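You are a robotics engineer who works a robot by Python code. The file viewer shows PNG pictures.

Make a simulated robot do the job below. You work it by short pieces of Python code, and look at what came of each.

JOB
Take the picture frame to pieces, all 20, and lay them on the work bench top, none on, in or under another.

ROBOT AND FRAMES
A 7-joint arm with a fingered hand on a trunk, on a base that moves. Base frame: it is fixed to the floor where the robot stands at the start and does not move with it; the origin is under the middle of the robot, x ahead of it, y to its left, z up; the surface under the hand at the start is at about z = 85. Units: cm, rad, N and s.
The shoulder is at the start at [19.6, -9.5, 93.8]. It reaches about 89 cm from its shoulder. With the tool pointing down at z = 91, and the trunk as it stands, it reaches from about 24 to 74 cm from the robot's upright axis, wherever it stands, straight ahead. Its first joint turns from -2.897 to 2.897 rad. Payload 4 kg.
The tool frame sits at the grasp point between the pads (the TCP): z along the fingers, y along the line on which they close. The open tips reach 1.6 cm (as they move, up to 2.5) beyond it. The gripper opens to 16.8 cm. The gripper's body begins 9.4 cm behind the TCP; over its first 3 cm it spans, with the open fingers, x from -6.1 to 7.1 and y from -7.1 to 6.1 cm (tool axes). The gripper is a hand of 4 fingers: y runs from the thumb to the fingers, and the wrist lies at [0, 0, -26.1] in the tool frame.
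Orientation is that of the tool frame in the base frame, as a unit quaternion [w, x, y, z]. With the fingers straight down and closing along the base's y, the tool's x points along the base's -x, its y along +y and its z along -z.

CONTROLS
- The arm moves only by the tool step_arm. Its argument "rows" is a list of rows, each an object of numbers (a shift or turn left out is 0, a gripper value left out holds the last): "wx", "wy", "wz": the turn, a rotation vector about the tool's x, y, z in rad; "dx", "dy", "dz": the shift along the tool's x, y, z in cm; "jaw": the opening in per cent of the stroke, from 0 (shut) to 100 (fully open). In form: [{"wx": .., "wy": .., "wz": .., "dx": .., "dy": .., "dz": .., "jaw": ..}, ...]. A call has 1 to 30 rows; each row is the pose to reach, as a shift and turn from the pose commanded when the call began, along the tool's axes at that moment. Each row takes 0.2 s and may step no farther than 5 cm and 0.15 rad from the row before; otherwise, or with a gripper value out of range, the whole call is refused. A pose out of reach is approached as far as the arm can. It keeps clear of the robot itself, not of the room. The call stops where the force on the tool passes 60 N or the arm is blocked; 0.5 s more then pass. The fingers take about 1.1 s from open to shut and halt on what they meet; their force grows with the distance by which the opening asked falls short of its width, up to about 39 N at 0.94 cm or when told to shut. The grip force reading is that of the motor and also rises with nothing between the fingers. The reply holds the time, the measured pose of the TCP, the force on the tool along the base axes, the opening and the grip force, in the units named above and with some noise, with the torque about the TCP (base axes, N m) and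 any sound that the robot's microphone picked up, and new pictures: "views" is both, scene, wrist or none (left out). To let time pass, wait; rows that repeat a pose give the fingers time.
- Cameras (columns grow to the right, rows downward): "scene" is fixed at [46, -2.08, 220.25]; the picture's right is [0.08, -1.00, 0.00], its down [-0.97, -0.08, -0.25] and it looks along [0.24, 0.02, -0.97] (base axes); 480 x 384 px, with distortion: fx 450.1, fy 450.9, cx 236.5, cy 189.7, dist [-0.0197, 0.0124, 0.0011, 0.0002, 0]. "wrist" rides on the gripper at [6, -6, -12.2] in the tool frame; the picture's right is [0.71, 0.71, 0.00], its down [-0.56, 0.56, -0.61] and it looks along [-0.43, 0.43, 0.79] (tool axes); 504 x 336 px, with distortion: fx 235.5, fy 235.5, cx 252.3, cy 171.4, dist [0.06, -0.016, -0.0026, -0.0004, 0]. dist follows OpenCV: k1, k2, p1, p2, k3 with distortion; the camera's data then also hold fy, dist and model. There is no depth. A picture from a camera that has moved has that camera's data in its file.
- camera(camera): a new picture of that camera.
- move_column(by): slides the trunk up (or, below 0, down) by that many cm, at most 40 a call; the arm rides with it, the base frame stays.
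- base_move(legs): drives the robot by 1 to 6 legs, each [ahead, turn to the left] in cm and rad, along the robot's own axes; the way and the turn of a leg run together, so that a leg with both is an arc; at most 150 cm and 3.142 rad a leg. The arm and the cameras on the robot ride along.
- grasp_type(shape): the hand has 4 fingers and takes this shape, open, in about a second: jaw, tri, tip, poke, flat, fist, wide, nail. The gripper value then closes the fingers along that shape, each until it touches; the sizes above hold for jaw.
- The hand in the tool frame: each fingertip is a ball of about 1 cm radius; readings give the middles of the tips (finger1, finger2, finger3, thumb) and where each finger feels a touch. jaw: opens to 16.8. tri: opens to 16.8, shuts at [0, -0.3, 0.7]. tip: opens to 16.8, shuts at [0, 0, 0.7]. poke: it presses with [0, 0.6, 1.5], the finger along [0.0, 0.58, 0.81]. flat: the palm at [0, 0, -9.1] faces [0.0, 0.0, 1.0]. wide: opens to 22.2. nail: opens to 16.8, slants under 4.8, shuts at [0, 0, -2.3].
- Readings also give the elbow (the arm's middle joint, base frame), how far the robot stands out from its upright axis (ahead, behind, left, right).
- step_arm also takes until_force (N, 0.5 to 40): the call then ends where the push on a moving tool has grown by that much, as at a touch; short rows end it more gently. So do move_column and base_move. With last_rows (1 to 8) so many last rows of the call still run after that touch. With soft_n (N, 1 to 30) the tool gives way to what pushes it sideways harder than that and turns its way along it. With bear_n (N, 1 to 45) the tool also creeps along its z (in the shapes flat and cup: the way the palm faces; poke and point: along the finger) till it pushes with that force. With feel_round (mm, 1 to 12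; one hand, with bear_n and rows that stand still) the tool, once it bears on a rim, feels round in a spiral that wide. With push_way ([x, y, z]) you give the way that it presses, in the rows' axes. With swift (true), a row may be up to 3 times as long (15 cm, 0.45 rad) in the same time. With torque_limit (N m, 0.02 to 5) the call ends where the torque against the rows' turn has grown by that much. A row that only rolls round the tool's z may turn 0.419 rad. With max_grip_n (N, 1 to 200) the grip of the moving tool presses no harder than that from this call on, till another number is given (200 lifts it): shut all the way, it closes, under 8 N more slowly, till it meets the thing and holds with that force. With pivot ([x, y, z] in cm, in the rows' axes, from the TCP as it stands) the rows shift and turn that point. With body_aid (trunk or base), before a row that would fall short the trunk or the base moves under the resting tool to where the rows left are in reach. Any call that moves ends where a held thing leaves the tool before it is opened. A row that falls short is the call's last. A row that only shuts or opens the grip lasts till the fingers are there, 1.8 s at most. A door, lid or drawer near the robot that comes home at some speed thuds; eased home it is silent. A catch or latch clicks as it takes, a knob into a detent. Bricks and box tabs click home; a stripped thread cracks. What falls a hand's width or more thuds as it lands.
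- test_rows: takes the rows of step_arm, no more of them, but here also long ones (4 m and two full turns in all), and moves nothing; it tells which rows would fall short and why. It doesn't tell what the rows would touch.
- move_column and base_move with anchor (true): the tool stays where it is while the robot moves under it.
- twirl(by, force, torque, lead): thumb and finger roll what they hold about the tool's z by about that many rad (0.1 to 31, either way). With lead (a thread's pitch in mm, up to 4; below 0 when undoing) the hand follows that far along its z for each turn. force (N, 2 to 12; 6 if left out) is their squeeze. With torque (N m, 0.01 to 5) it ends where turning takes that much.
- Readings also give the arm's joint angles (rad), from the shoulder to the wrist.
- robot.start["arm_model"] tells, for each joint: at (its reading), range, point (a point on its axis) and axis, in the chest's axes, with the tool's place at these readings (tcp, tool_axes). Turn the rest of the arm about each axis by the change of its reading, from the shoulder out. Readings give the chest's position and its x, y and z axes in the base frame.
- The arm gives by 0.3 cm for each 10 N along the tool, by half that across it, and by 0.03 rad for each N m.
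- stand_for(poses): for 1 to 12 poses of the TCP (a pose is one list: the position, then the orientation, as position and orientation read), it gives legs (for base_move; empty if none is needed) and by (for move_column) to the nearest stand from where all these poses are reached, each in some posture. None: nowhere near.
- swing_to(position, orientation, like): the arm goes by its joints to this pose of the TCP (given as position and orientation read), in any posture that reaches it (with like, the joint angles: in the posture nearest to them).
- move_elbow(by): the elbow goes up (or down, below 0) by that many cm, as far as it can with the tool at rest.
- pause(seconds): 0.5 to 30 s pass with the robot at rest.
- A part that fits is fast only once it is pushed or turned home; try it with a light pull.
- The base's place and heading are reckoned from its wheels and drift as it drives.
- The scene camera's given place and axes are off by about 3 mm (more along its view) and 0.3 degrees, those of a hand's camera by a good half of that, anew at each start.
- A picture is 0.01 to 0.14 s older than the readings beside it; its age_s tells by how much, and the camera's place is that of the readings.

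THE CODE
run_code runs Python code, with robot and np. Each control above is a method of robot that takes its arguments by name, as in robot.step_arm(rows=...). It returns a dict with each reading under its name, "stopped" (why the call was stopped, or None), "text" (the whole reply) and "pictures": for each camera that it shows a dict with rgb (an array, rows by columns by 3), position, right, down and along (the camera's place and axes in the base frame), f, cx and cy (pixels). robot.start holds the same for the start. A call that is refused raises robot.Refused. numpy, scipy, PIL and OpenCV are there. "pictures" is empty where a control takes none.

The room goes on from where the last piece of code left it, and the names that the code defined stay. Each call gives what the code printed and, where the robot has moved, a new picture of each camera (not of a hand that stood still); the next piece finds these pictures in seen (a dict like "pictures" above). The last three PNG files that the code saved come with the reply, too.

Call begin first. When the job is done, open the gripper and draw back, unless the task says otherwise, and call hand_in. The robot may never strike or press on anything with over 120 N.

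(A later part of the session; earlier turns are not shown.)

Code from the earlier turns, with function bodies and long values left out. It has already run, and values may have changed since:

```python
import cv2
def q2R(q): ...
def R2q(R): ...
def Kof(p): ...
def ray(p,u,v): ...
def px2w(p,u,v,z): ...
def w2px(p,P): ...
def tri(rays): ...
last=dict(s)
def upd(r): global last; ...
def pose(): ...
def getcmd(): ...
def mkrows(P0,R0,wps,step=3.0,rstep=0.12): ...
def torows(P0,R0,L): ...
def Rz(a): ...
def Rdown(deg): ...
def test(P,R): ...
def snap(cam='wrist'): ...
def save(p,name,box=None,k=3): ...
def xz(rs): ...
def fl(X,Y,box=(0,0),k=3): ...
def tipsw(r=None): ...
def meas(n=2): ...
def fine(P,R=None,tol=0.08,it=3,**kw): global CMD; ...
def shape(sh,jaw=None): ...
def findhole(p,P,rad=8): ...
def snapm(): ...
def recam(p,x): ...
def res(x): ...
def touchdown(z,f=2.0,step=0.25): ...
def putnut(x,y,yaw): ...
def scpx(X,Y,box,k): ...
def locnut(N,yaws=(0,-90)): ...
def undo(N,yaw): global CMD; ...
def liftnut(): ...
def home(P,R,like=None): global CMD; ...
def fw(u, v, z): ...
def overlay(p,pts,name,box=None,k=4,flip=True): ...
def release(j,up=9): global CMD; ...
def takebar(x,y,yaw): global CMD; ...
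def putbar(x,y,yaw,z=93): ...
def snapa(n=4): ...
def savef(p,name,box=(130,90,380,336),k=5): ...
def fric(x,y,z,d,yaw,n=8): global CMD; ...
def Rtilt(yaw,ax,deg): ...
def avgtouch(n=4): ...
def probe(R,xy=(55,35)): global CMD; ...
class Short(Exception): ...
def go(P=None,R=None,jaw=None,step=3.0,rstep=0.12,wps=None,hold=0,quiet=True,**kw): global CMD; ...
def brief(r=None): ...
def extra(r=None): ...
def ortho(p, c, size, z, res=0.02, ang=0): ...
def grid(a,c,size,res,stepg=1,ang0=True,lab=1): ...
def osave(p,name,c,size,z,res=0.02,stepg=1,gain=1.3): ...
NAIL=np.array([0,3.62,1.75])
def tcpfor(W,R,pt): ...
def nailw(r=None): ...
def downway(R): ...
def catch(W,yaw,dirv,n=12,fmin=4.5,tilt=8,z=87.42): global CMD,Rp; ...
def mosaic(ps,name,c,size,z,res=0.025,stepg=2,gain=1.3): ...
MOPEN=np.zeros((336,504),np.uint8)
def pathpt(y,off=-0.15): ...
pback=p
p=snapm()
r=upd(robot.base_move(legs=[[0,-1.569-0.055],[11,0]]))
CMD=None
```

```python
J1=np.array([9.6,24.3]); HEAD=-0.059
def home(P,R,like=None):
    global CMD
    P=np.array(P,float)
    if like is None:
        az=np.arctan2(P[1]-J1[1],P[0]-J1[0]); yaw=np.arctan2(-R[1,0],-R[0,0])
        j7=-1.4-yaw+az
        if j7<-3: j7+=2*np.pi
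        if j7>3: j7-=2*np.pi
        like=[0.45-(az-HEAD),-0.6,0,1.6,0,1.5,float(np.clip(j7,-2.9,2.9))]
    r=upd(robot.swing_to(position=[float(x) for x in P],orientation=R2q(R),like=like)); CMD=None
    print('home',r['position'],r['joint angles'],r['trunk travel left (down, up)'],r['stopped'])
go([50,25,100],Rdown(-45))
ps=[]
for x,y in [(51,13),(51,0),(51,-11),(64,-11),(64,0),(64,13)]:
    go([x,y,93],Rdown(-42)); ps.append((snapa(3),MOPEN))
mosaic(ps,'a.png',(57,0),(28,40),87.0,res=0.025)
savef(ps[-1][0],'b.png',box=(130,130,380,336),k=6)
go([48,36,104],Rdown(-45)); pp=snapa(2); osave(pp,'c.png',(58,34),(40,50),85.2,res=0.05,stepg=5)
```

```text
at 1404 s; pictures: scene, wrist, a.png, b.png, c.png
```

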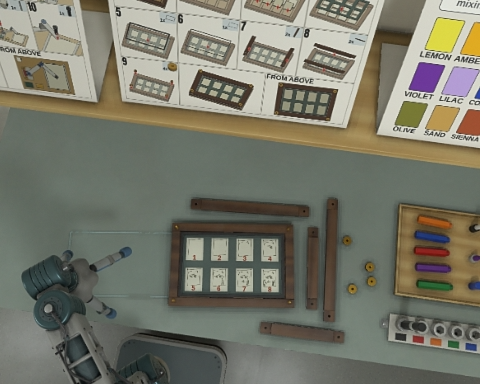

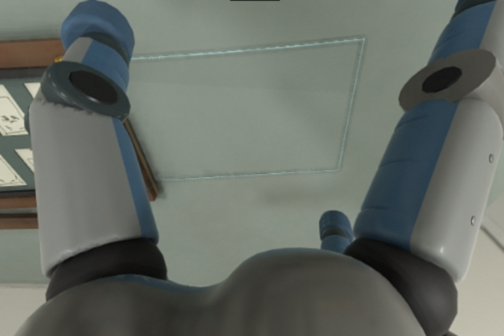

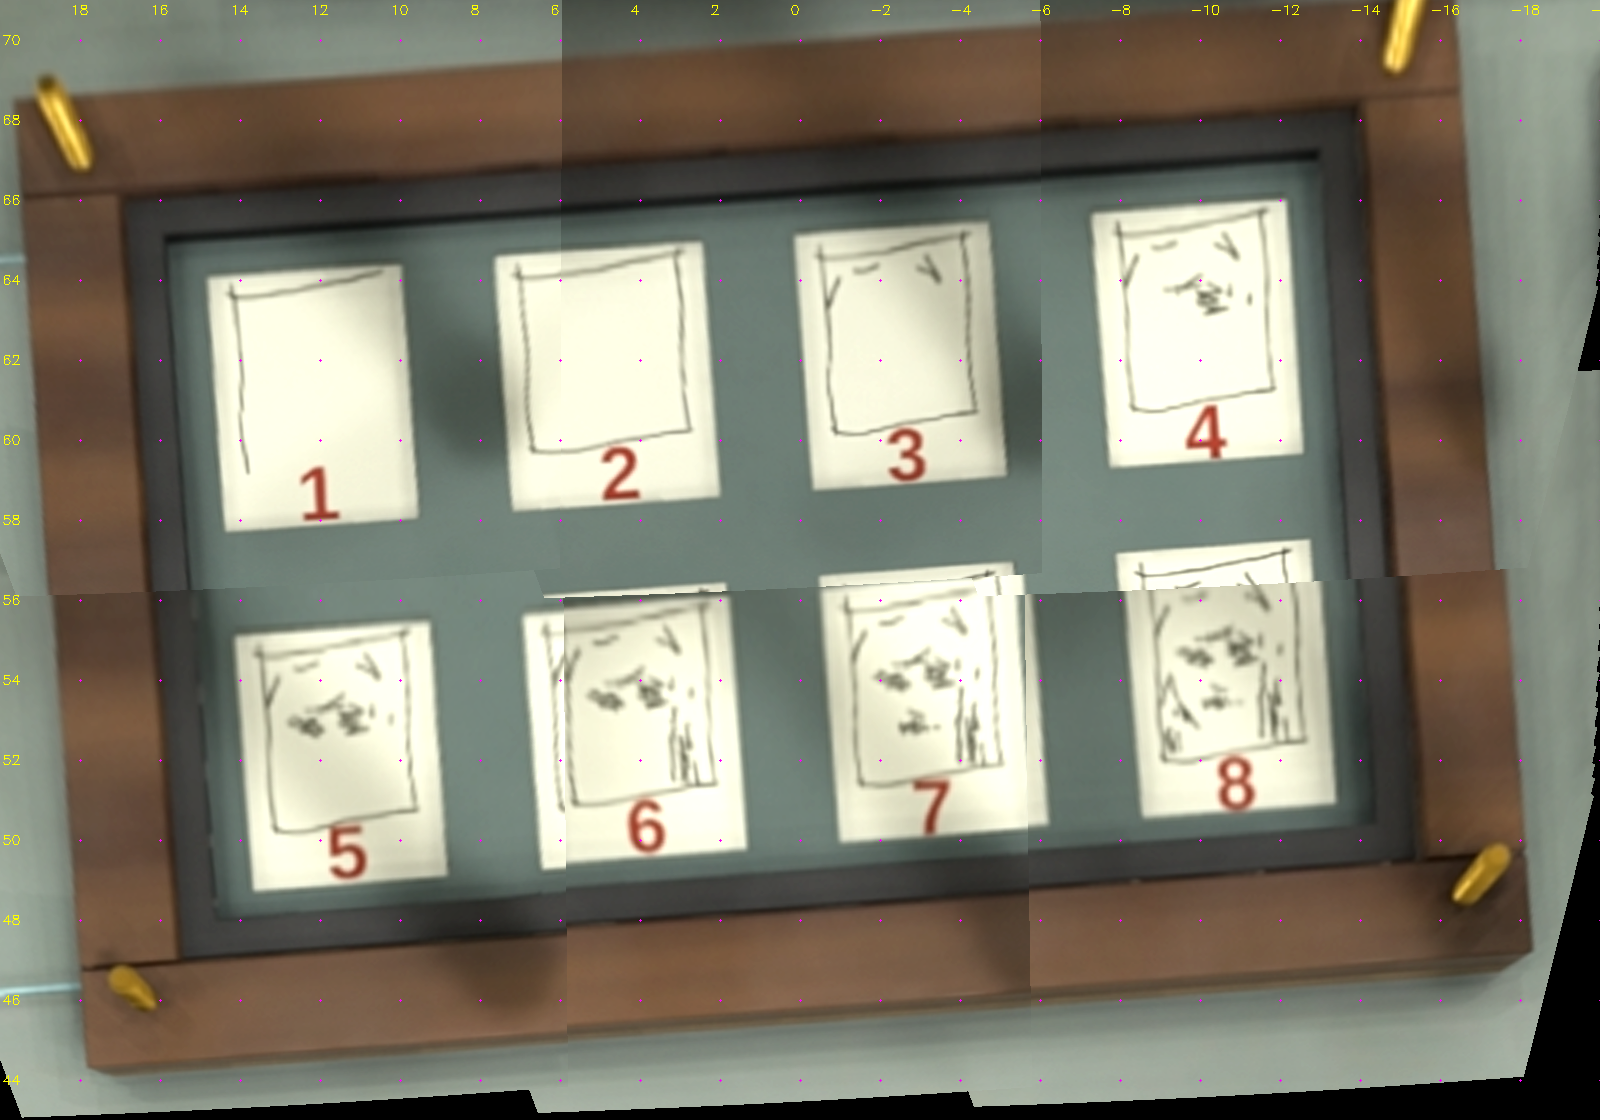

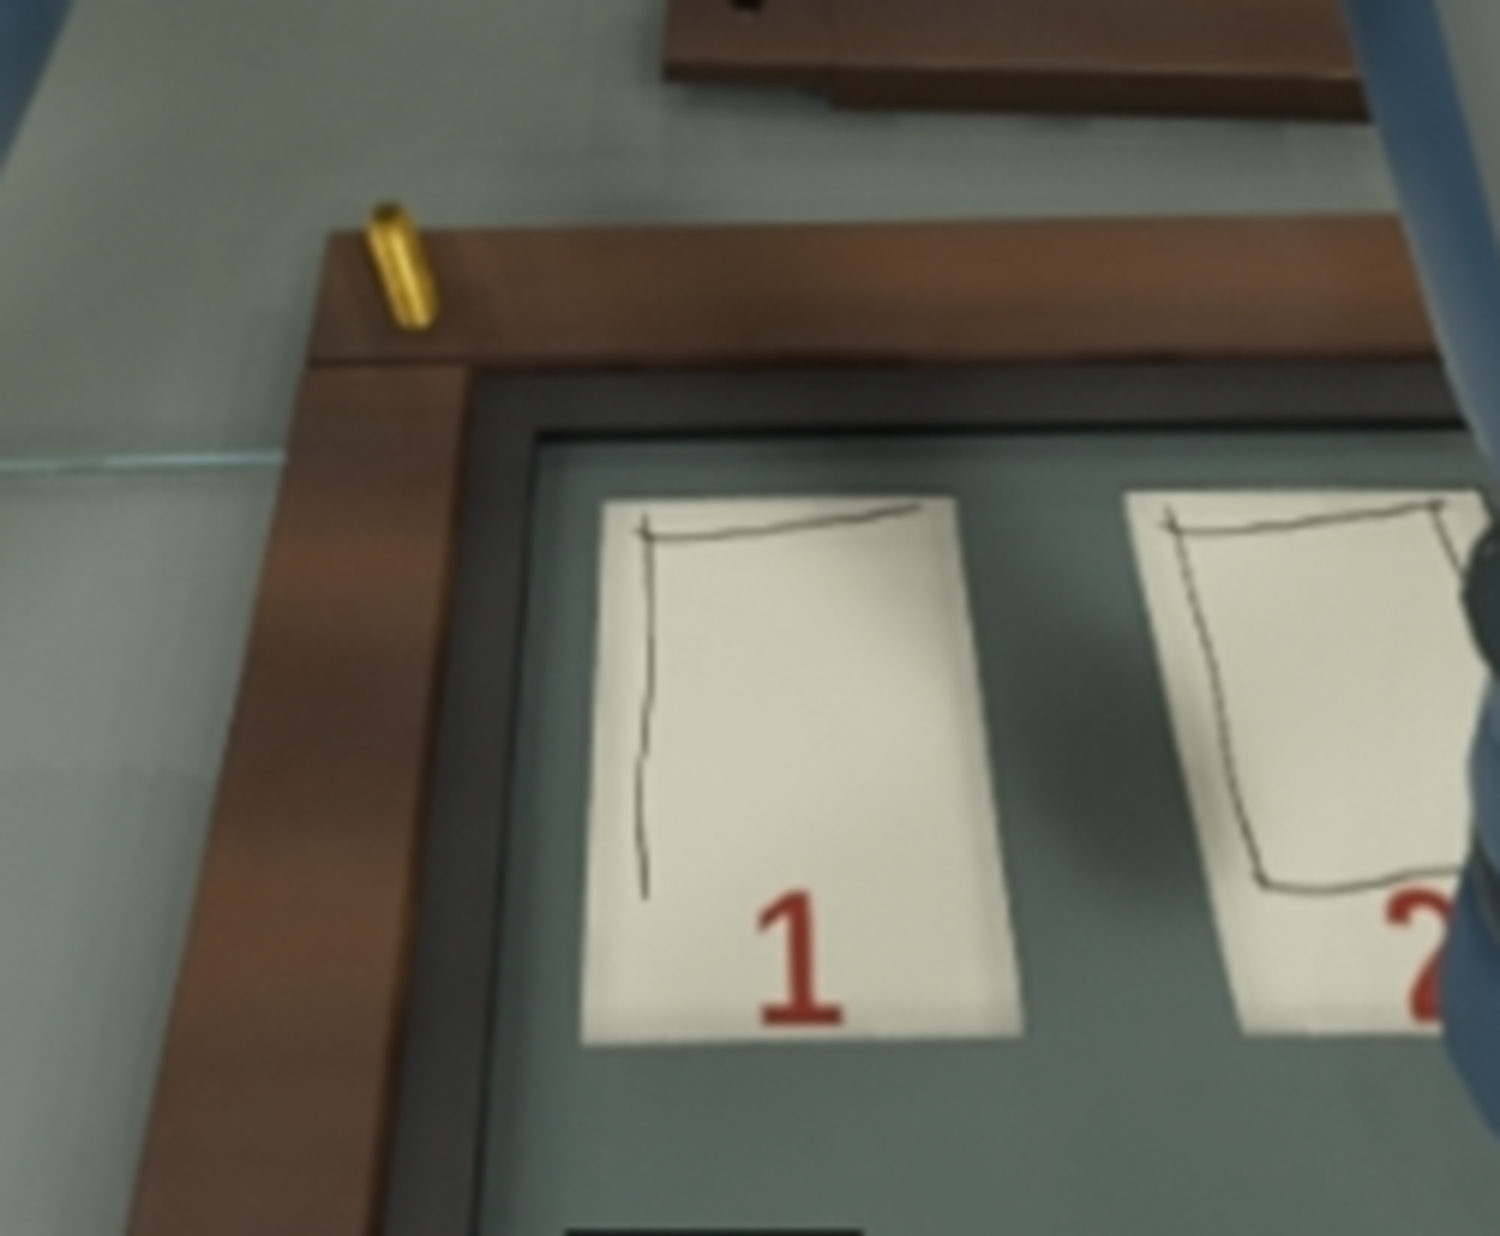

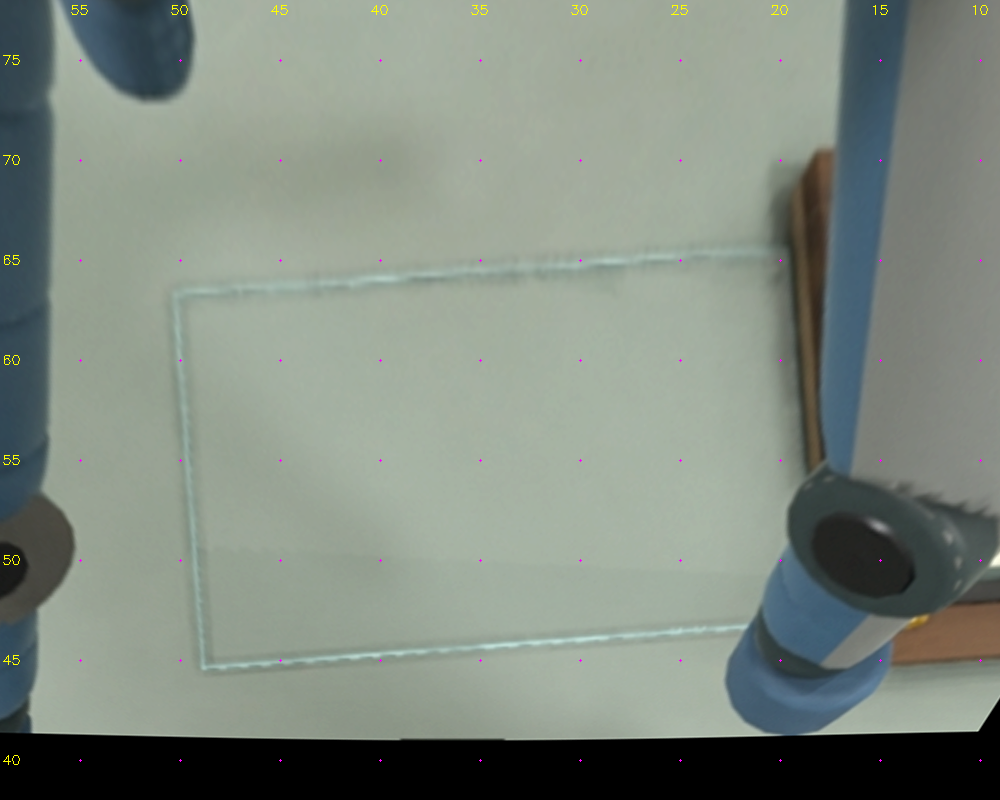

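```python
go([60,50,101],Rdown(-30))
pq=snapa(2); 
go([64,30,101],Rdown(-45)); pq2=snapa(2)
go([52,58,101],Rdown(20)); pq3=snapa(2)
MW=np.zeros((336,504),np.uint8); cv2.fillPoly(MW,[np.array([[140,4],[365,4],[365,110],[350,205],[315,205],[310,245],[240,255],[215,280],[170,270],[160,205],[140,110]])],255)
mosaic([(pq,MW),(pq2,MW),(pq3,MW)],'a.png',(72,45),(76,76),85.0,res=0.08,stepg=5,gain=1.1)
```

```text
at 1413 s; pictures: scene, wrist, a.png
```

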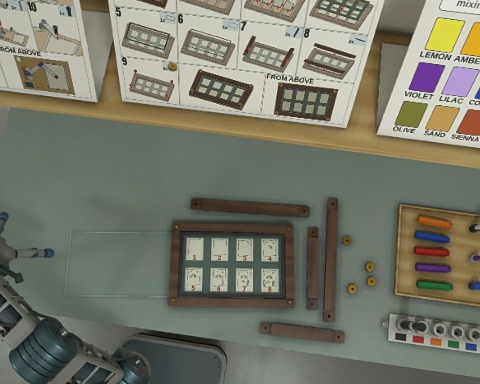

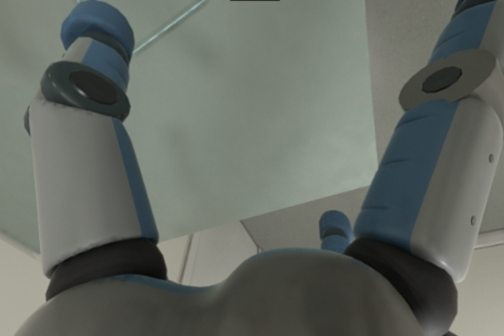

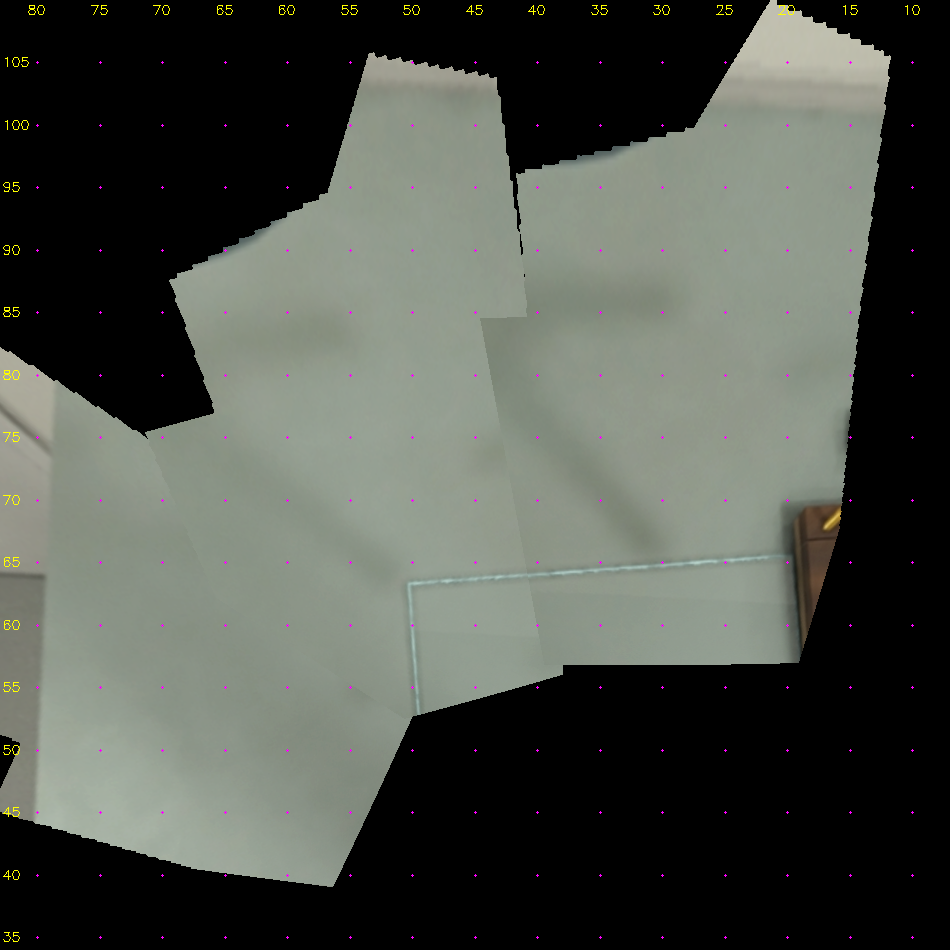

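```python
def nailpt(jaw,sg):
    r=np.interp(jaw,[10,20,30,40,50,60,92,100],[1.72,2.6,3.45,4.25,5.17,6.0,8.5,9.3])
    phi=np.interp(jaw,[10,20,30,50,92,100],[42,38,33,24,0,-5]); psi=np.radians(42-phi)
    return np.array([0,sg*(r+1.08*np.sin(psi)),0.68+1.08*np.cos(psi)])
def pushR(dirdeg,sg,tilt):
    # finger sg pushes toward dirdeg (world angle)
    yaw=dirdeg+90 if sg>0 else dirdeg-90
    return Rtilt(yaw,[1,0,0],sg*tilt)
def setdown(W,R,z=85.0,n=2):
    global CMD
    go(tcpfor([W[0],W[1],z+4],R,NAIL),R)
    fine(tcpfor([W[0],W[1],z+0.8],R,NAIL),R,it=1,step=1)
    r=go(tcpfor([W[0],W[1],z-0.45],R,NAIL),R,step=0.15,until_force=1.5)
    r=go(hold=3,bear_n=n,push_way=downway(R)); print('down',nailw(),extra())
def slide(W,R,n=2,step=0.4):
    global CMD
    P,Rm=pose(); CMD=(P,Rm); w=nailw()
    r=go(tcpfor([W[0],W[1],w[2]],R,NAIL),R,step=step,hold=2,bear_n=n,push_way=downway(R)); print('slid',nailw(),extra(),r['stopped'])
    return r
NAIL=nailpt(60,-1); Rp=pushR(4.3,-1,24)
go([50,36,98],Rdown(-85),jaw=60)
print(test(tcpfor([44,33.5,86],Rp,NAIL),Rp)[:100]); print(test(tcpfor([80,35,86],Rp,NAIL),Rp)[:200])
setdown([44.3,33.5],Rp)
slide([52,34.1],Rp)
osave(snap('scene'),'a.png',(68,34),(60,60),85.1,res=0.06,stepg=5)
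```

```text
every row is in reach
fingertips at the last pose, as now bent (base frame): [[47.7, 46.3, 91.3], [5
every row is in reach
fingertips at the last pose, as now bent (base frame): [[83.7, 47.8, 91.2], [90.8, 35.9, 91.9], [85.6, 23.1, 91.2], [80.0, 35.1, 87.1]]
down [44.25 33.44 85.01] {'mean force': [0.17, -0.38, 1.68], 'touch': [None, None, None, [0.06, -6.38, 1.66]]}
slid [52.14 34.18 84.97] {'mean force': [-0.79, 0.11, 1.33], 'touch': [None, None, None, [-0.1, -6.26, 1.67]]} None
at 1429 s; pictures: scene, wrist, a.png
```

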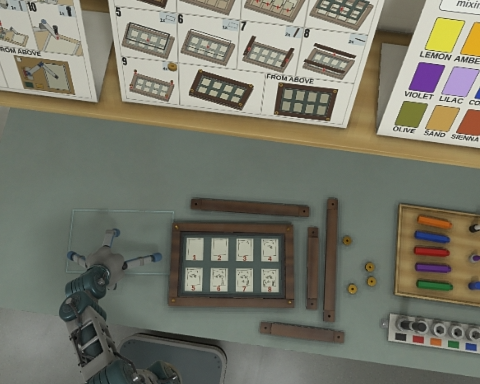

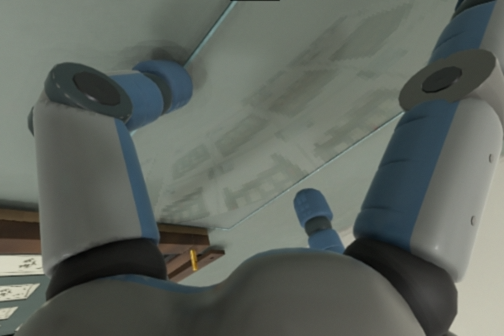

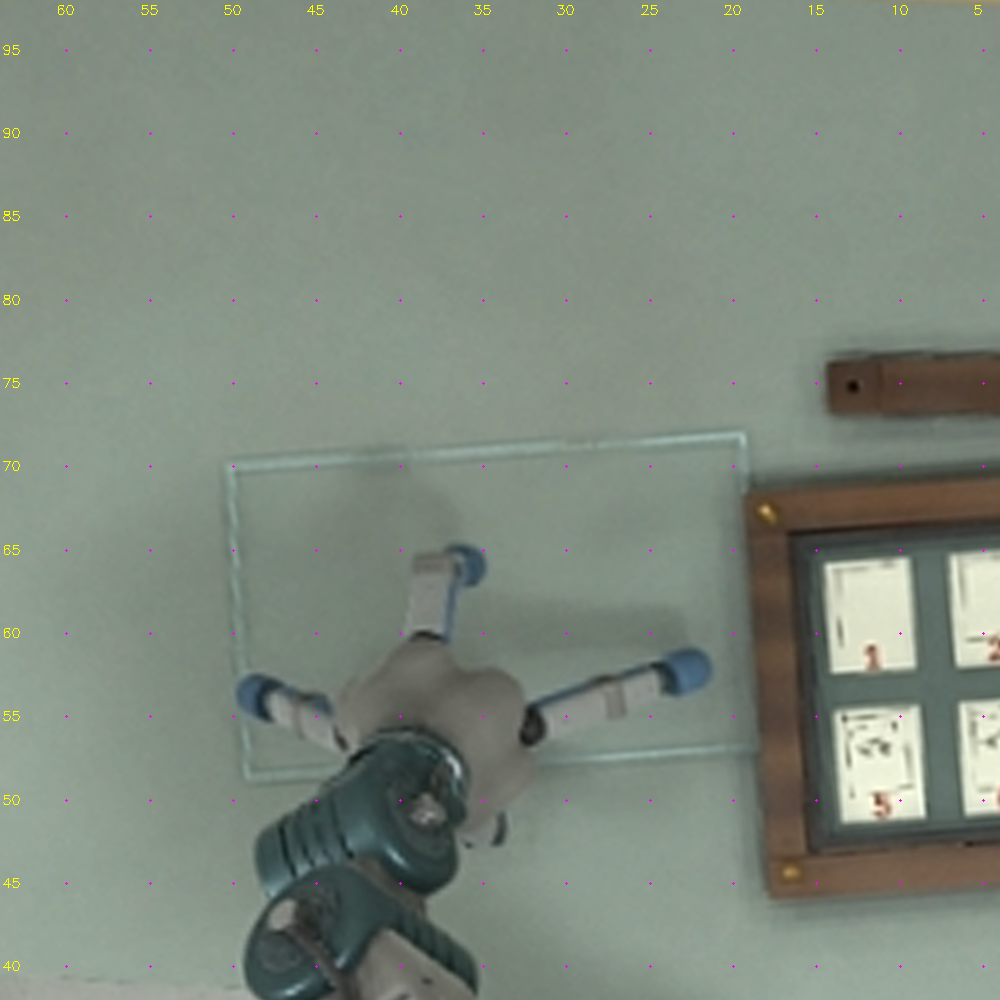

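```python
slide([60,34.9],Rp); slide([68,35.6],Rp)
osave(snap('scene'),'a.png',(72,34),(60,60),85.1,res=0.06,stepg=5)
```

```text
slid [59.82 35.01 85.07] {'mean force': [-1.11, -0.3, 2.26], 'touch': [None, None, None, [-0.03, -6.3, 1.54]]} None
slid [68.12 35.5  84.95] {'mean force': [-1.45, 0.12, 1.6], 'touch': [None, None, None, [0.03, -6.4, 1.58]]} None
at 1438 s; pictures: scene, wrist, a.png
```

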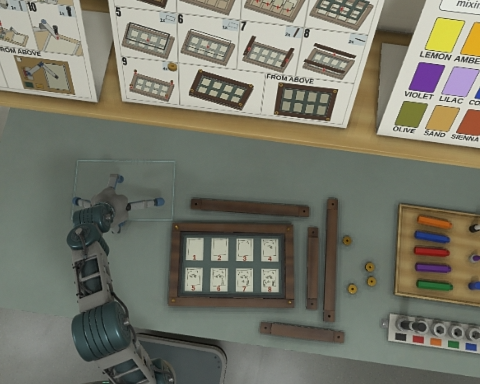

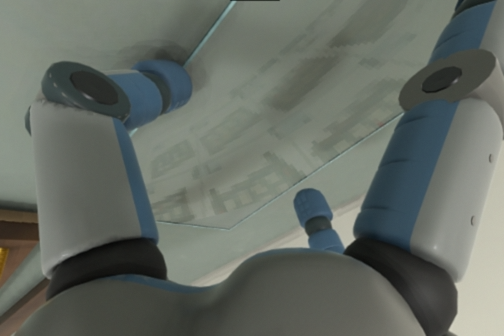

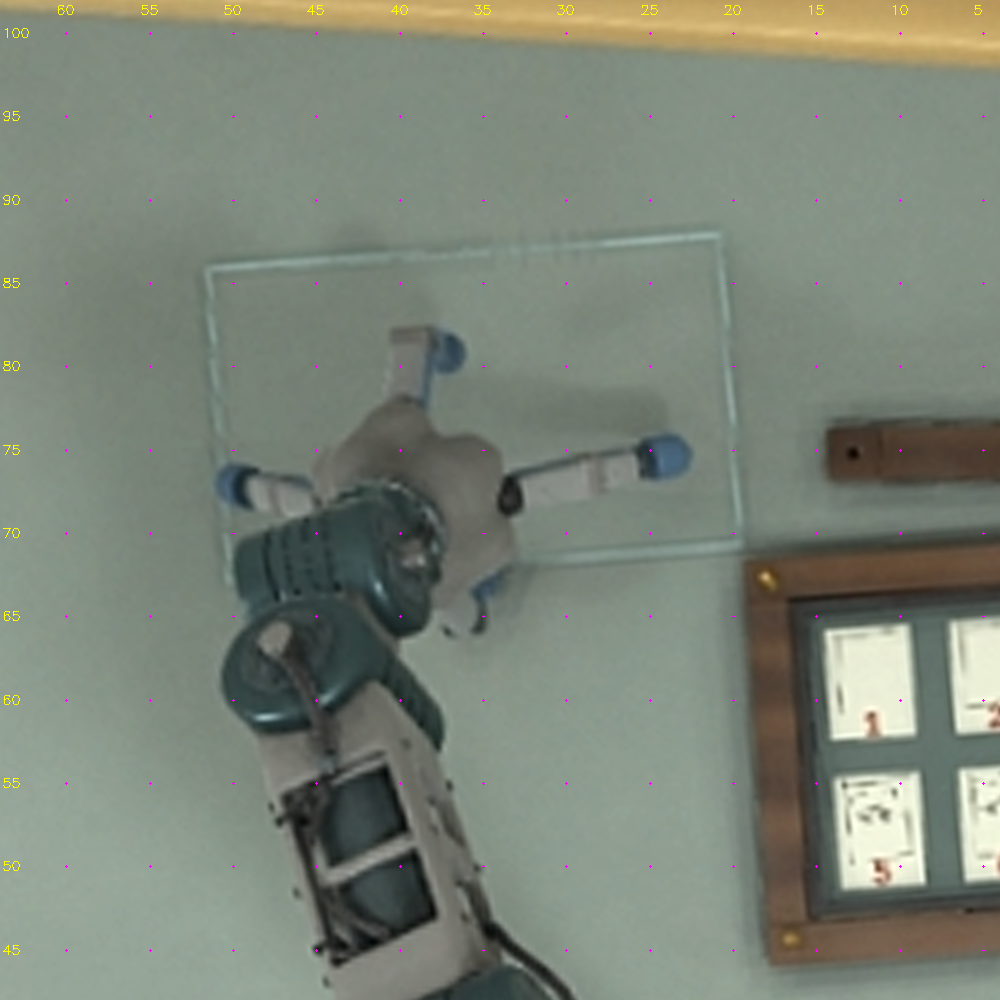

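```python
P,R=pose(); CMD=(P,R); go(P+[-0.6,0,1.5],R,step=1)
Rp=pushR(1,-1,24)
setdown([67.3,36.6],Rp); slide([74,36.4],Rp)
Rp=pushR(-1,-1,24); slide([79.8,36.0],Rp)
P,R=pose(); CMD=(P,R); go(P+[-0.8,0,1.5],R,step=1); go([60,30,97],Rdown(-90))
osave(snap('scene'),'a.png',(72,34),(60,60),85.1,res=0.06,stepg=5)
```

```text
down [67.3  36.61 85.07] {'mean force': [-0.08, 0.27, 2.22], 'touch': [None, None, None, [-0.02, -6.42, 1.73]]}
slid [74.07 36.35 85.03] {'mean force': [-0.62, 0.06, 2.16]} None
slid [79.74 35.95 85.04] {'mean force': [-0.67, 0.58, 1.07], 'touch': [None, None, None, [0.12, -6.31, 1.62]]} None
at 1457 s; pictures: scene, wrist, a.png
```

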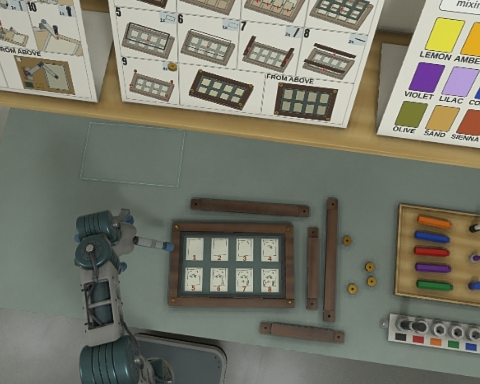

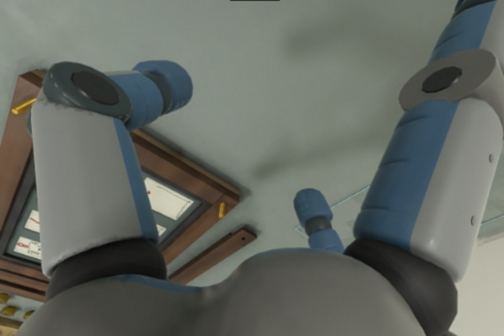

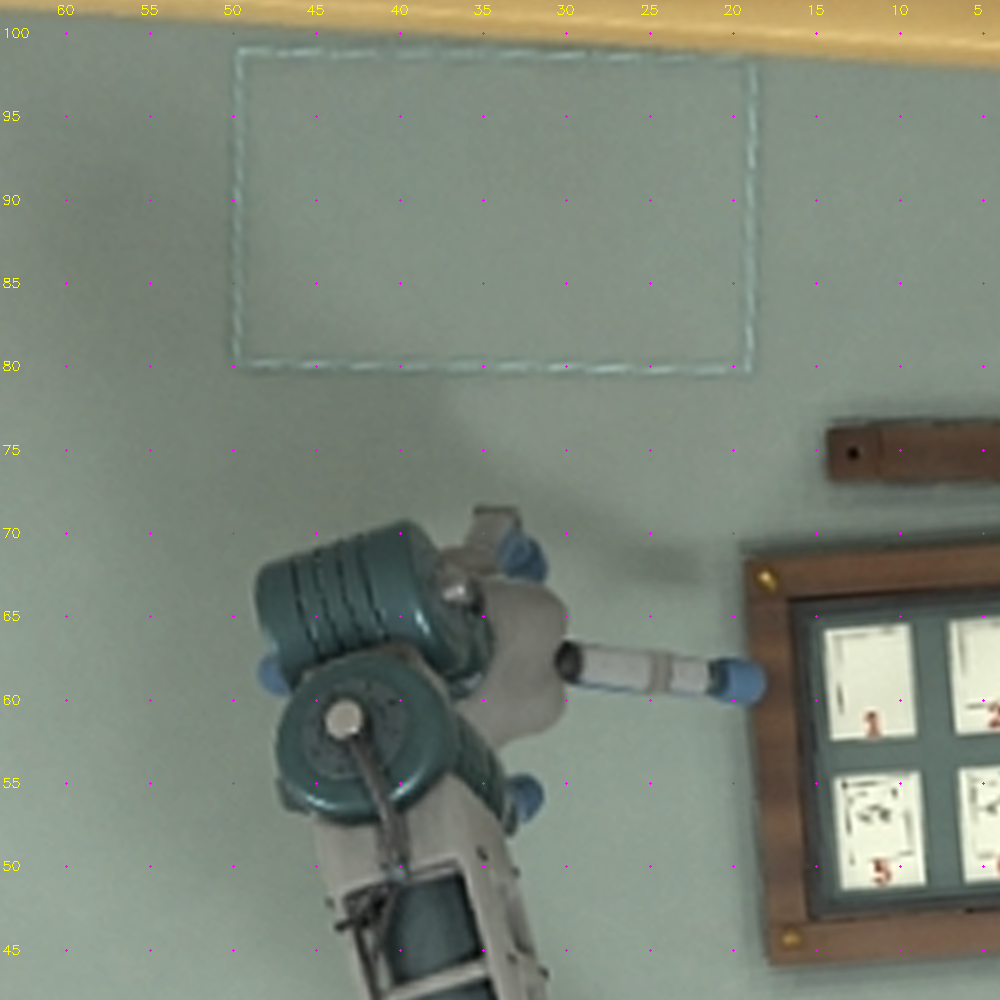

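```python
FA=4.5; SC=np.array([57.69,0.78])
go([SC[0],SC[1],95],Rdown(FA-90),jaw=70,hold=1); print(last['joint angles'])
fine([SC[0],SC[1],89.8],it=2,step=1.5)
r=touchdown(88.0,f=1.5,step=0.15); P,Fp,T,F=avgtouch(2); print(P,Fp,T,F)
z0=P[2]
```

```text
[0.747, -0.517, 0.262, 1.703, 0.005, 1.173, -0.375]
[57.72  0.8  88.43] [[ 12.45   0.01  -1.26]
 [ -0.06   6.76   0.68]
 [-12.41  -0.01  -1.19]
 [  0.03  -6.87   0.72]] [None, None, None, array([ 0.3 , -7.37,  1.64])] [ 0.07 -0.21  0.56]
at 1468 s; pictures: scene, wrist
```

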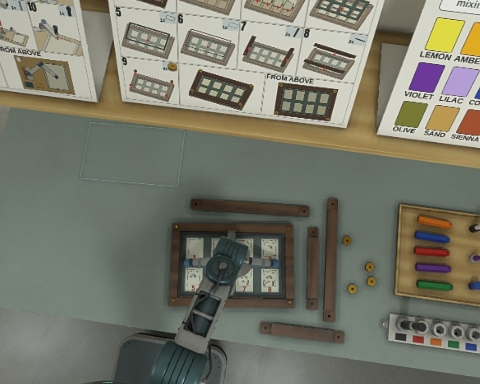

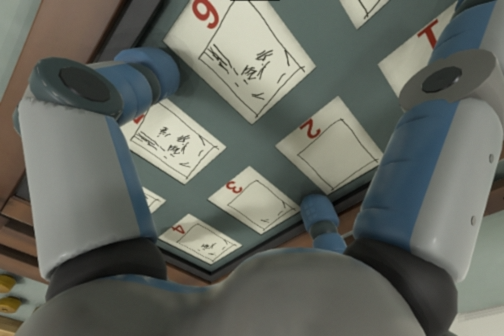

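```python
CMD=None
for j in (76,79,82,85):
    r=go(jaw=j,hold=2); print(j,r['gripper_width'],r['grasp_force'],r['position'],extra(),r['fingertips'][1],r['fingertips'][3])
```

```text
76 12.8 0.0 [57.72, 0.8, 88.41] {'mean force': [0.15, -0.32, 0.75]} [-0.04, 7.31, 0.63] [0.05, -7.43, 0.76]
79 13.35 0.0 [57.73, 0.8, 88.42] {'mean force': [0.19, -0.08, 0.01]} [0.04, 7.5, 0.71] [0.01, -7.59, 0.76]
82 13.54 0.0 [57.72, 0.8, 88.43] {'mean force': [0.1, -0.17, 0.47], 'touch': [None, [-0.13, 8.51, 1.19], None, [0.06, -8.62, 1.1]]} [0.06, 7.69, 0.68] [-0.01, -7.8, 0.73]
85 14.22 0.0 [57.72, 0.75, 88.49] {'mean force': [0.19, -0.1, 2.28], 'touch': [None, [-0.18, 8.35, 1.33], None, [0.32, -8.59, 1.21]]} [0.0, 7.7, 0.82] [0.0, -7.85, 0.71]
at 1473 s; pictures: scene, wrist
```

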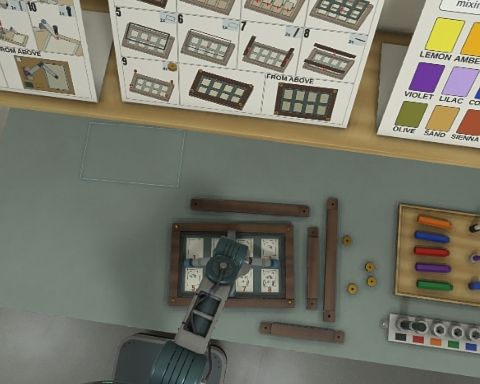

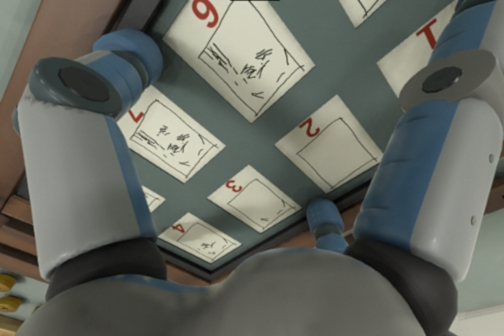

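```python
r=go(jaw=88,hold=2); print(r['gripper_width'],r['position'],extra(),r['fingertips'][1],r['fingertips'][3])
P,R=pose(); CMD=(P,R)
for dz in (0.4,1.0,2.0):
    r=go(P+[0,0,dz],R,step=0.15,hold=2); print(r['gripper_width'],r['position'],extra(),r['fingertips'][1],r['fingertips'][3])
```

```text
14.49 [57.74, 0.75, 88.53] {'mean force': [0.64, 0.07, 4.01], 'touch': [None, [-0.36, 8.39, 1.42], None, [0.47, -8.76, 1.17]]} [0.04, 7.6, 0.91] [-0.05, -7.92, 0.88]
14.36 [57.71, 0.92, 88.72] {'mean force': [2.77, 0.14, -0.78], 'touch': [None, [-0.52, 8.18, 1.33], None, [0.38, -8.77, 1.25]]} [-0.01, 7.51, 0.76] [0.04, -8.03, 0.75]
14.35 [57.8, 0.91, 89.44] {'mean force': [2.44, -0.23, -0.8], 'touch': [None, [-0.6, 8.26, 1.33], None, [-0.56, -8.86, 1.21]]} [-0.01, 7.51, 0.76] [0.0, -8.12, 0.85]
14.26 [57.74, 0.9, 90.42] {'mean force': [2.6, 0.77, -0.25], 'touch': [None, [-0.6, 8.09, 1.35], None, [-0.52, -8.91, 1.18]]} [-0.11, 7.43, 0.8] [0.04, -8.1, 0.78]
at 1479 s; pictures: scene, wrist
```

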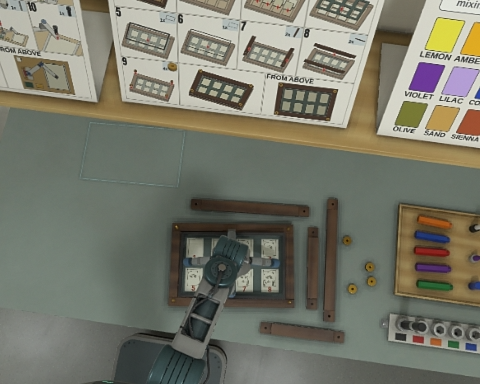

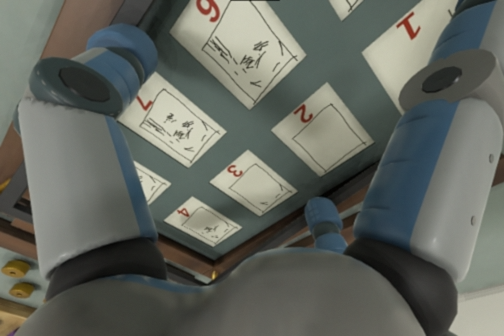

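```python
p=snapa(3); save(p,'a.png',box=(0,100,504,336),k=3)
save(snap('scene'),'b.png',box=(150,200,330,320),k=7)
P1,R1=getcmd()
r=go(P1+[0.25,0,0.0],R1,step=0.1,hold=3); print(r['gripper_width'],r['position'],extra(),r['fingertips'][1],r['fingertips'][3],r['wrist_torque'])
```

```text
14.25 [57.9, 0.75, 90.49] {'mean force': [0.28, -0.12, 0.07], 'touch': [None, [-0.58, 8.16, 1.42], None, [-0.5, -8.98, 1.22]]} [-0.11, 7.43, 0.8] [0.01, -8.17, 0.7] [0.0, -0.01, 0.0]
at 1481 s; pictures: scene, wrist, a.png, b.png
```

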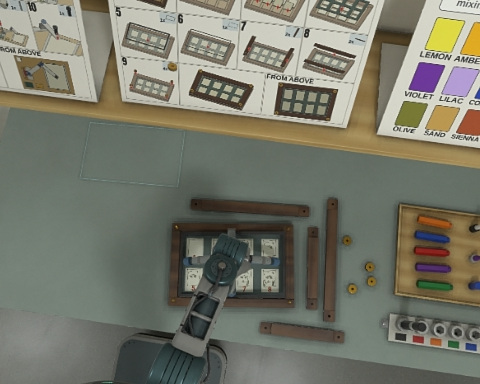

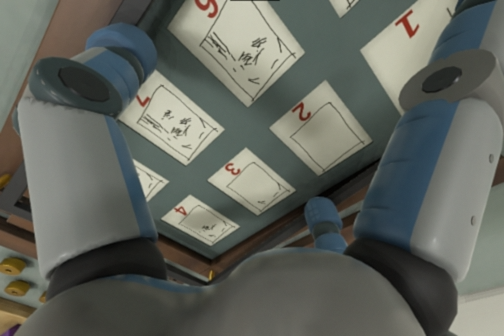

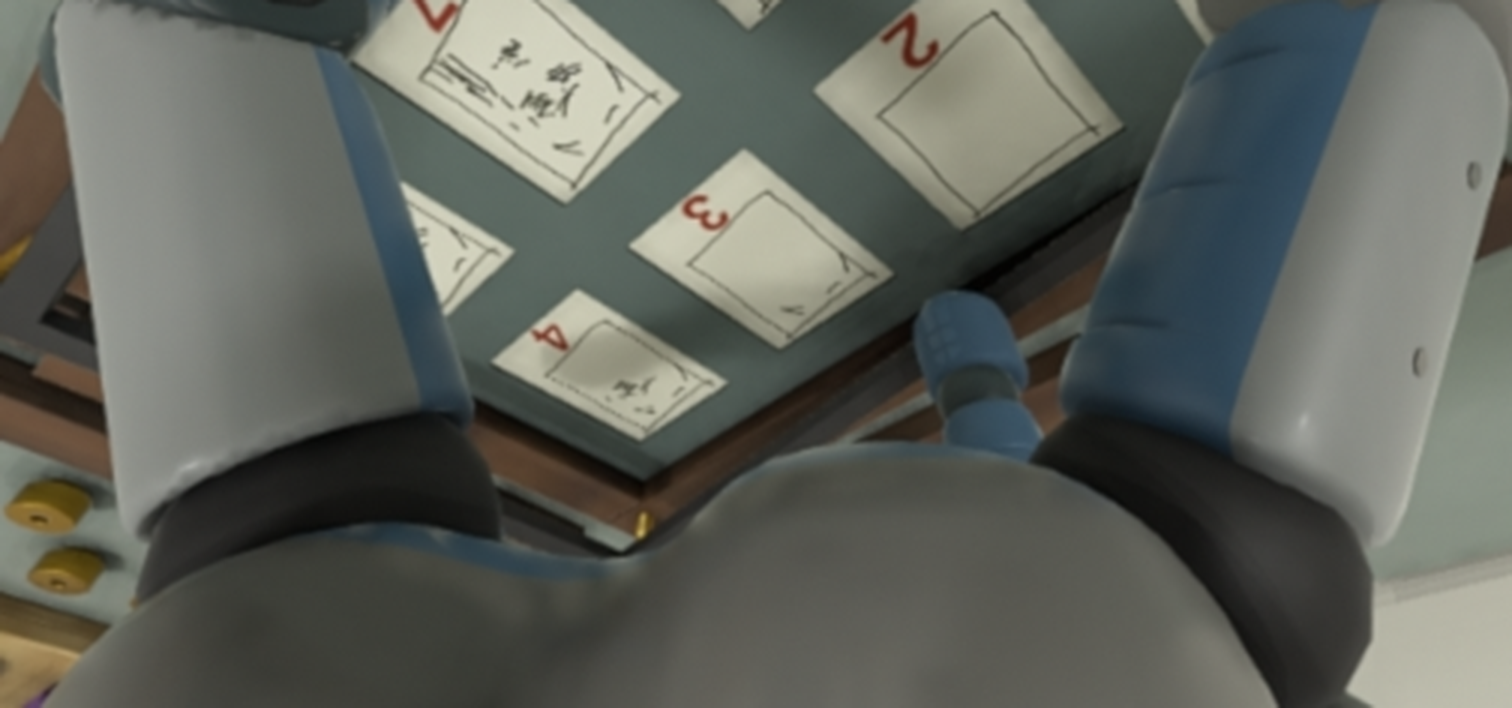

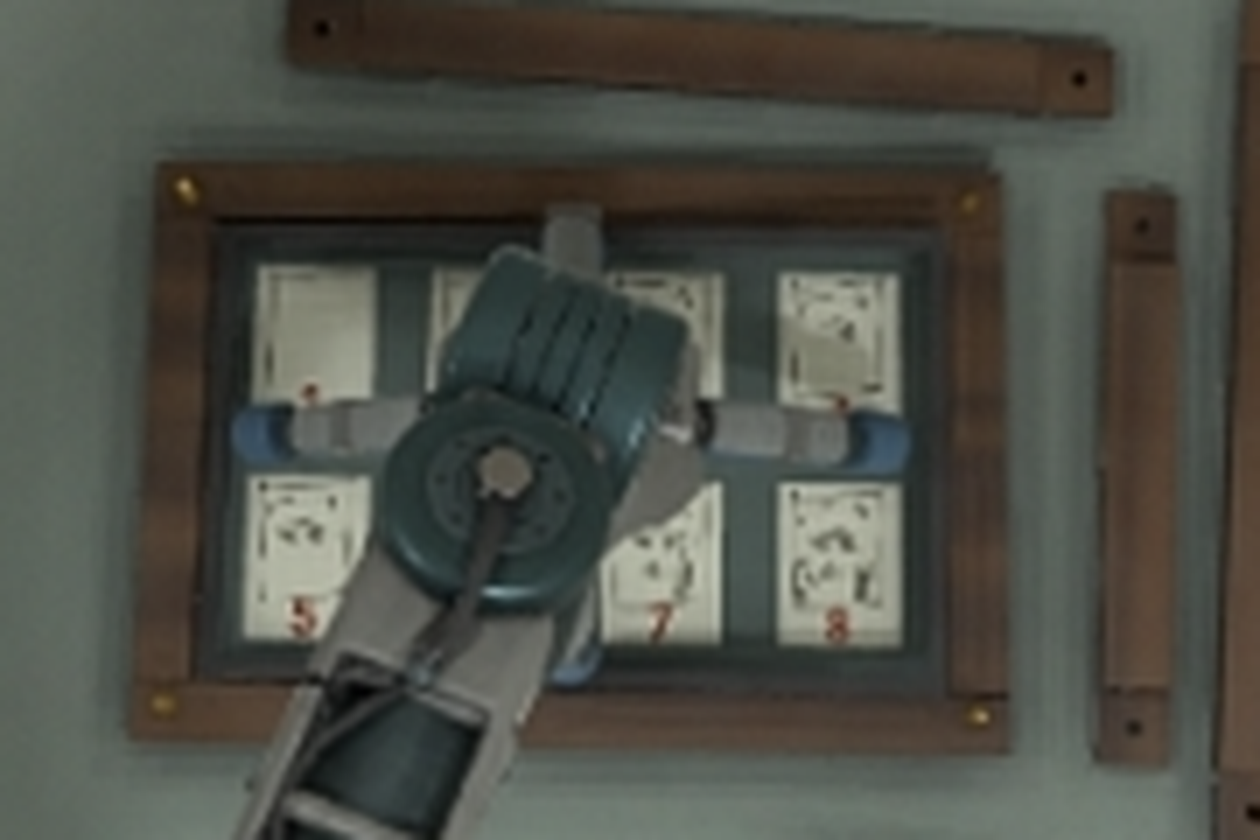

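```python
P1,R1=getcmd()
for dz in (1,2.5,6):
    r=go(P1+[0.05,0,dz],R1,step=0.25,hold=2); print(r['gripper_width'],r['position'],extra())
    if abs(r['mean force'][0])>1.5: break
p=snapa(3); save(p,'a.png',box=(0,100,504,336),k=3)
save(snap('scene'),'b.png',box=(150,200,330,320),k=7)
```

```text
14.25 [57.88, 0.92, 91.42] {'mean force': [0.43, -0.45, -0.46], 'touch': [None, [-0.73, 8.07, 1.37], None, [-0.48, -9.01, 1.18]]}
14.25 [58.1, 0.9, 92.91] {'mean force': [-0.37, 0.05, -0.69], 'touch': [None, [-0.63, 8.07, 1.38], None, [-0.46, -9.01, 1.1]]}
14.25 [58.06, 0.9, 96.46] {'mean force': [0.07, -0.48, 0.02], 'touch': [None, [-0.64, 8.09, 1.42], None, [-0.61, -8.97, 1.21]]}
at 1489 s; pictures: scene, wrist, a.png, b.png
```

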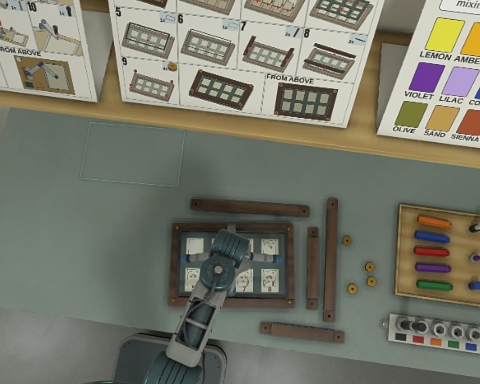

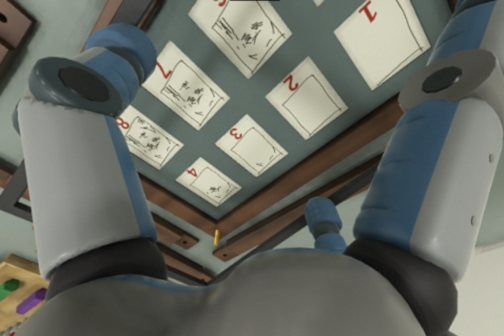

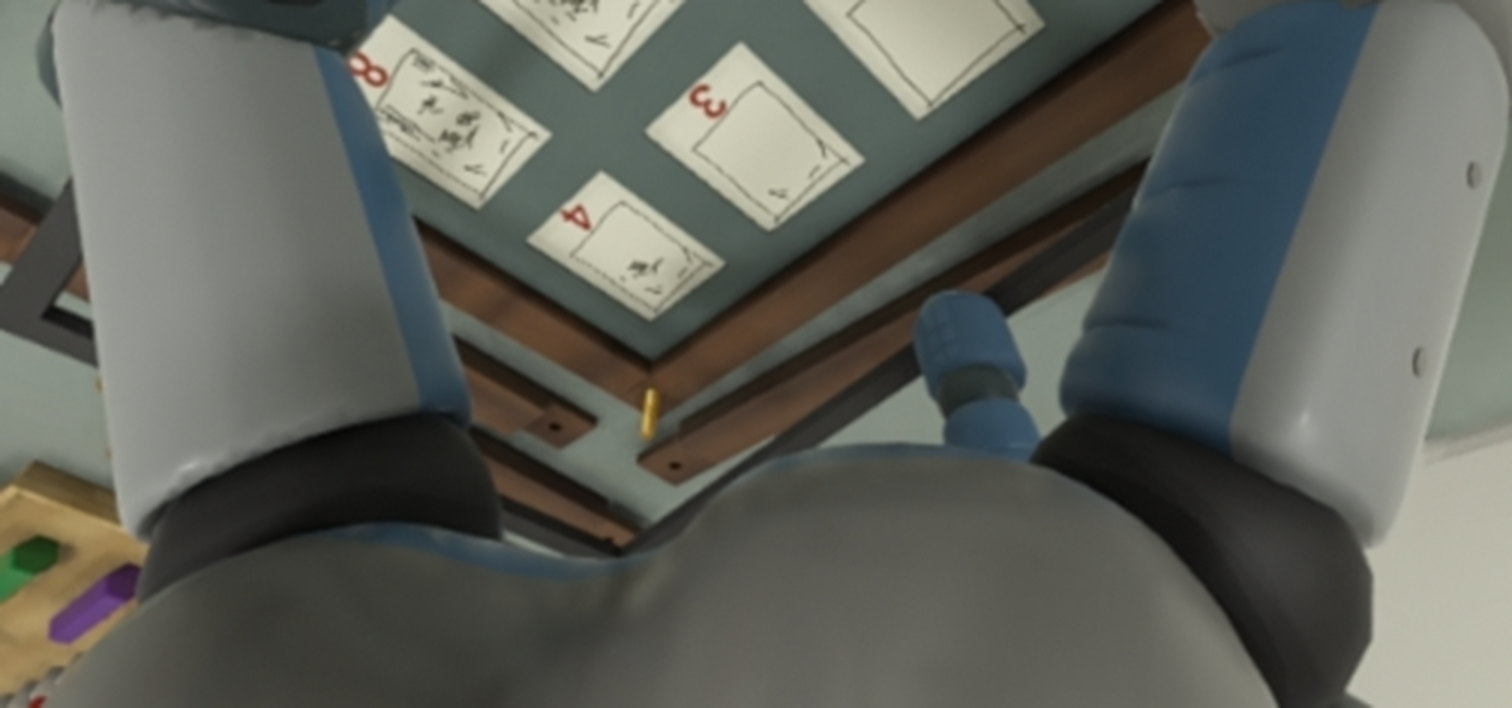

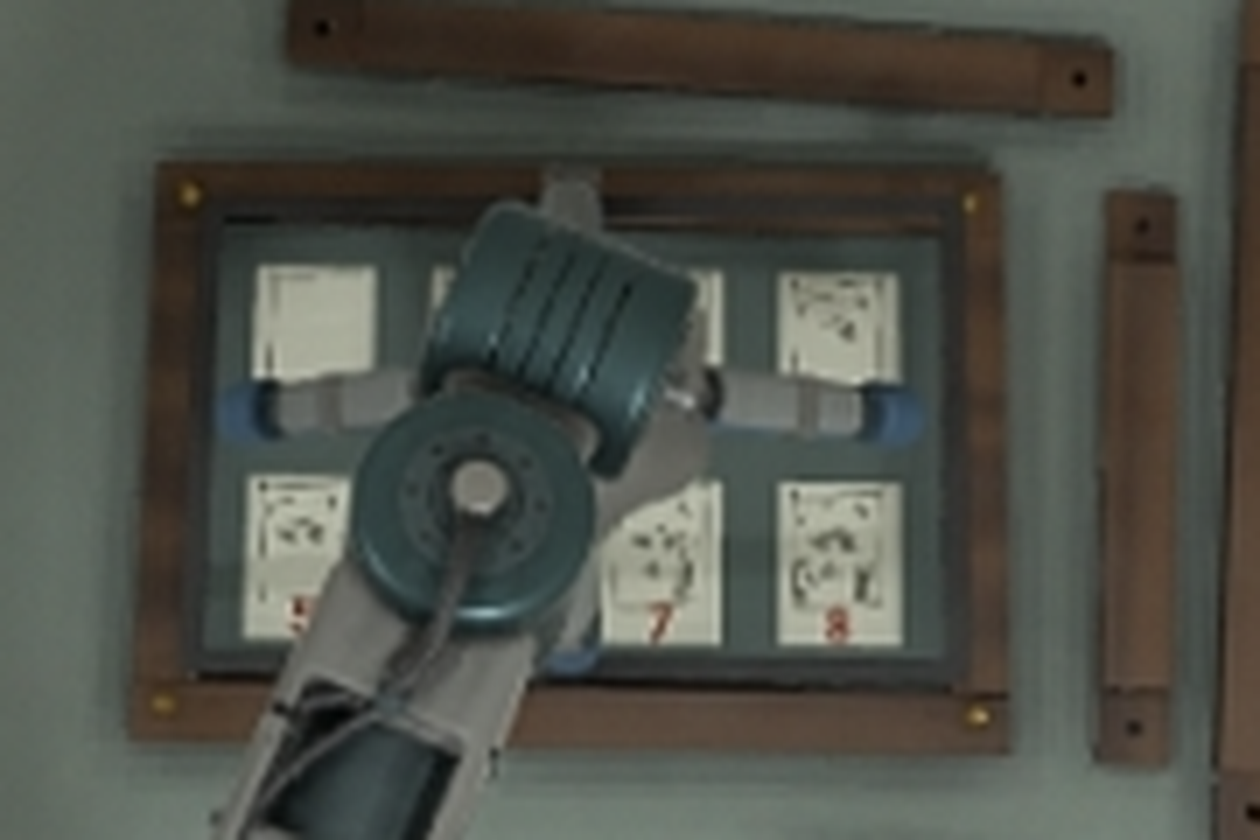

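```python
r=go([57,22,96.5],step=1.2); print(extra())
r=go([57,45,94],Rdown(-40),step=1.2,rstep=0.05); print(extra())
print(test(np.array([64,64,88.]),Rdown(-2.3))[:150])
r=go([63.5,64,92],Rdown(-2.3),step=1.2,rstep=0.05); brief(); print(extra())
r=go([63.5,64,89.2],step=0.5); print(extra())
r=touchdown(86.3,f=2.5,step=0.2); brief(); print(extra())
save(snap('scene'),'b.png',box=(0,150,200,330),k=6)
```

```text
{'touch': [None, [-0.65, 8.04, 1.42], None, [-0.59, -9.08, 1.16]]}
{'touch': [None, [-0.6, 8.17, 1.4], None, [-0.64, -8.94, 1.21]]}
every row is in reach
fingertips at the last pose, as now bent (base frame): [[51.6, 64.6, 89.4], [64.3, 71.5, 87.3], [76.4, 63.5, 89.2], [63.7, 55.9,
t 1501.5 pos [63.58, 64.14, 92.17] q [-0.004, 0.019, 1.0, 0.001] F [0.2, -0.2, -0.3] w 14.26 g 0.1 stop 
{'touch': [None, [-0.53, 8.14, 1.49], None, [-0.58, -8.96, 1.17]]}
{'touch': [None, [-0.62, 8.11, 1.49], None, [-0.55, -8.96, 1.26]]}
t 1506.7 pos [63.5, 64.18, 86.83] q [-0.002, 0.02, 1.0, 0.002] F [-0.2, -0.1, 1.5] w 14.78 g 0.1 stop stopped in row 15: the force on the tool chan
{'touch': [None, [0.07, 8.46, 1.47], None, None]}
at 1507 s; pictures: scene, wrist, b.png
```

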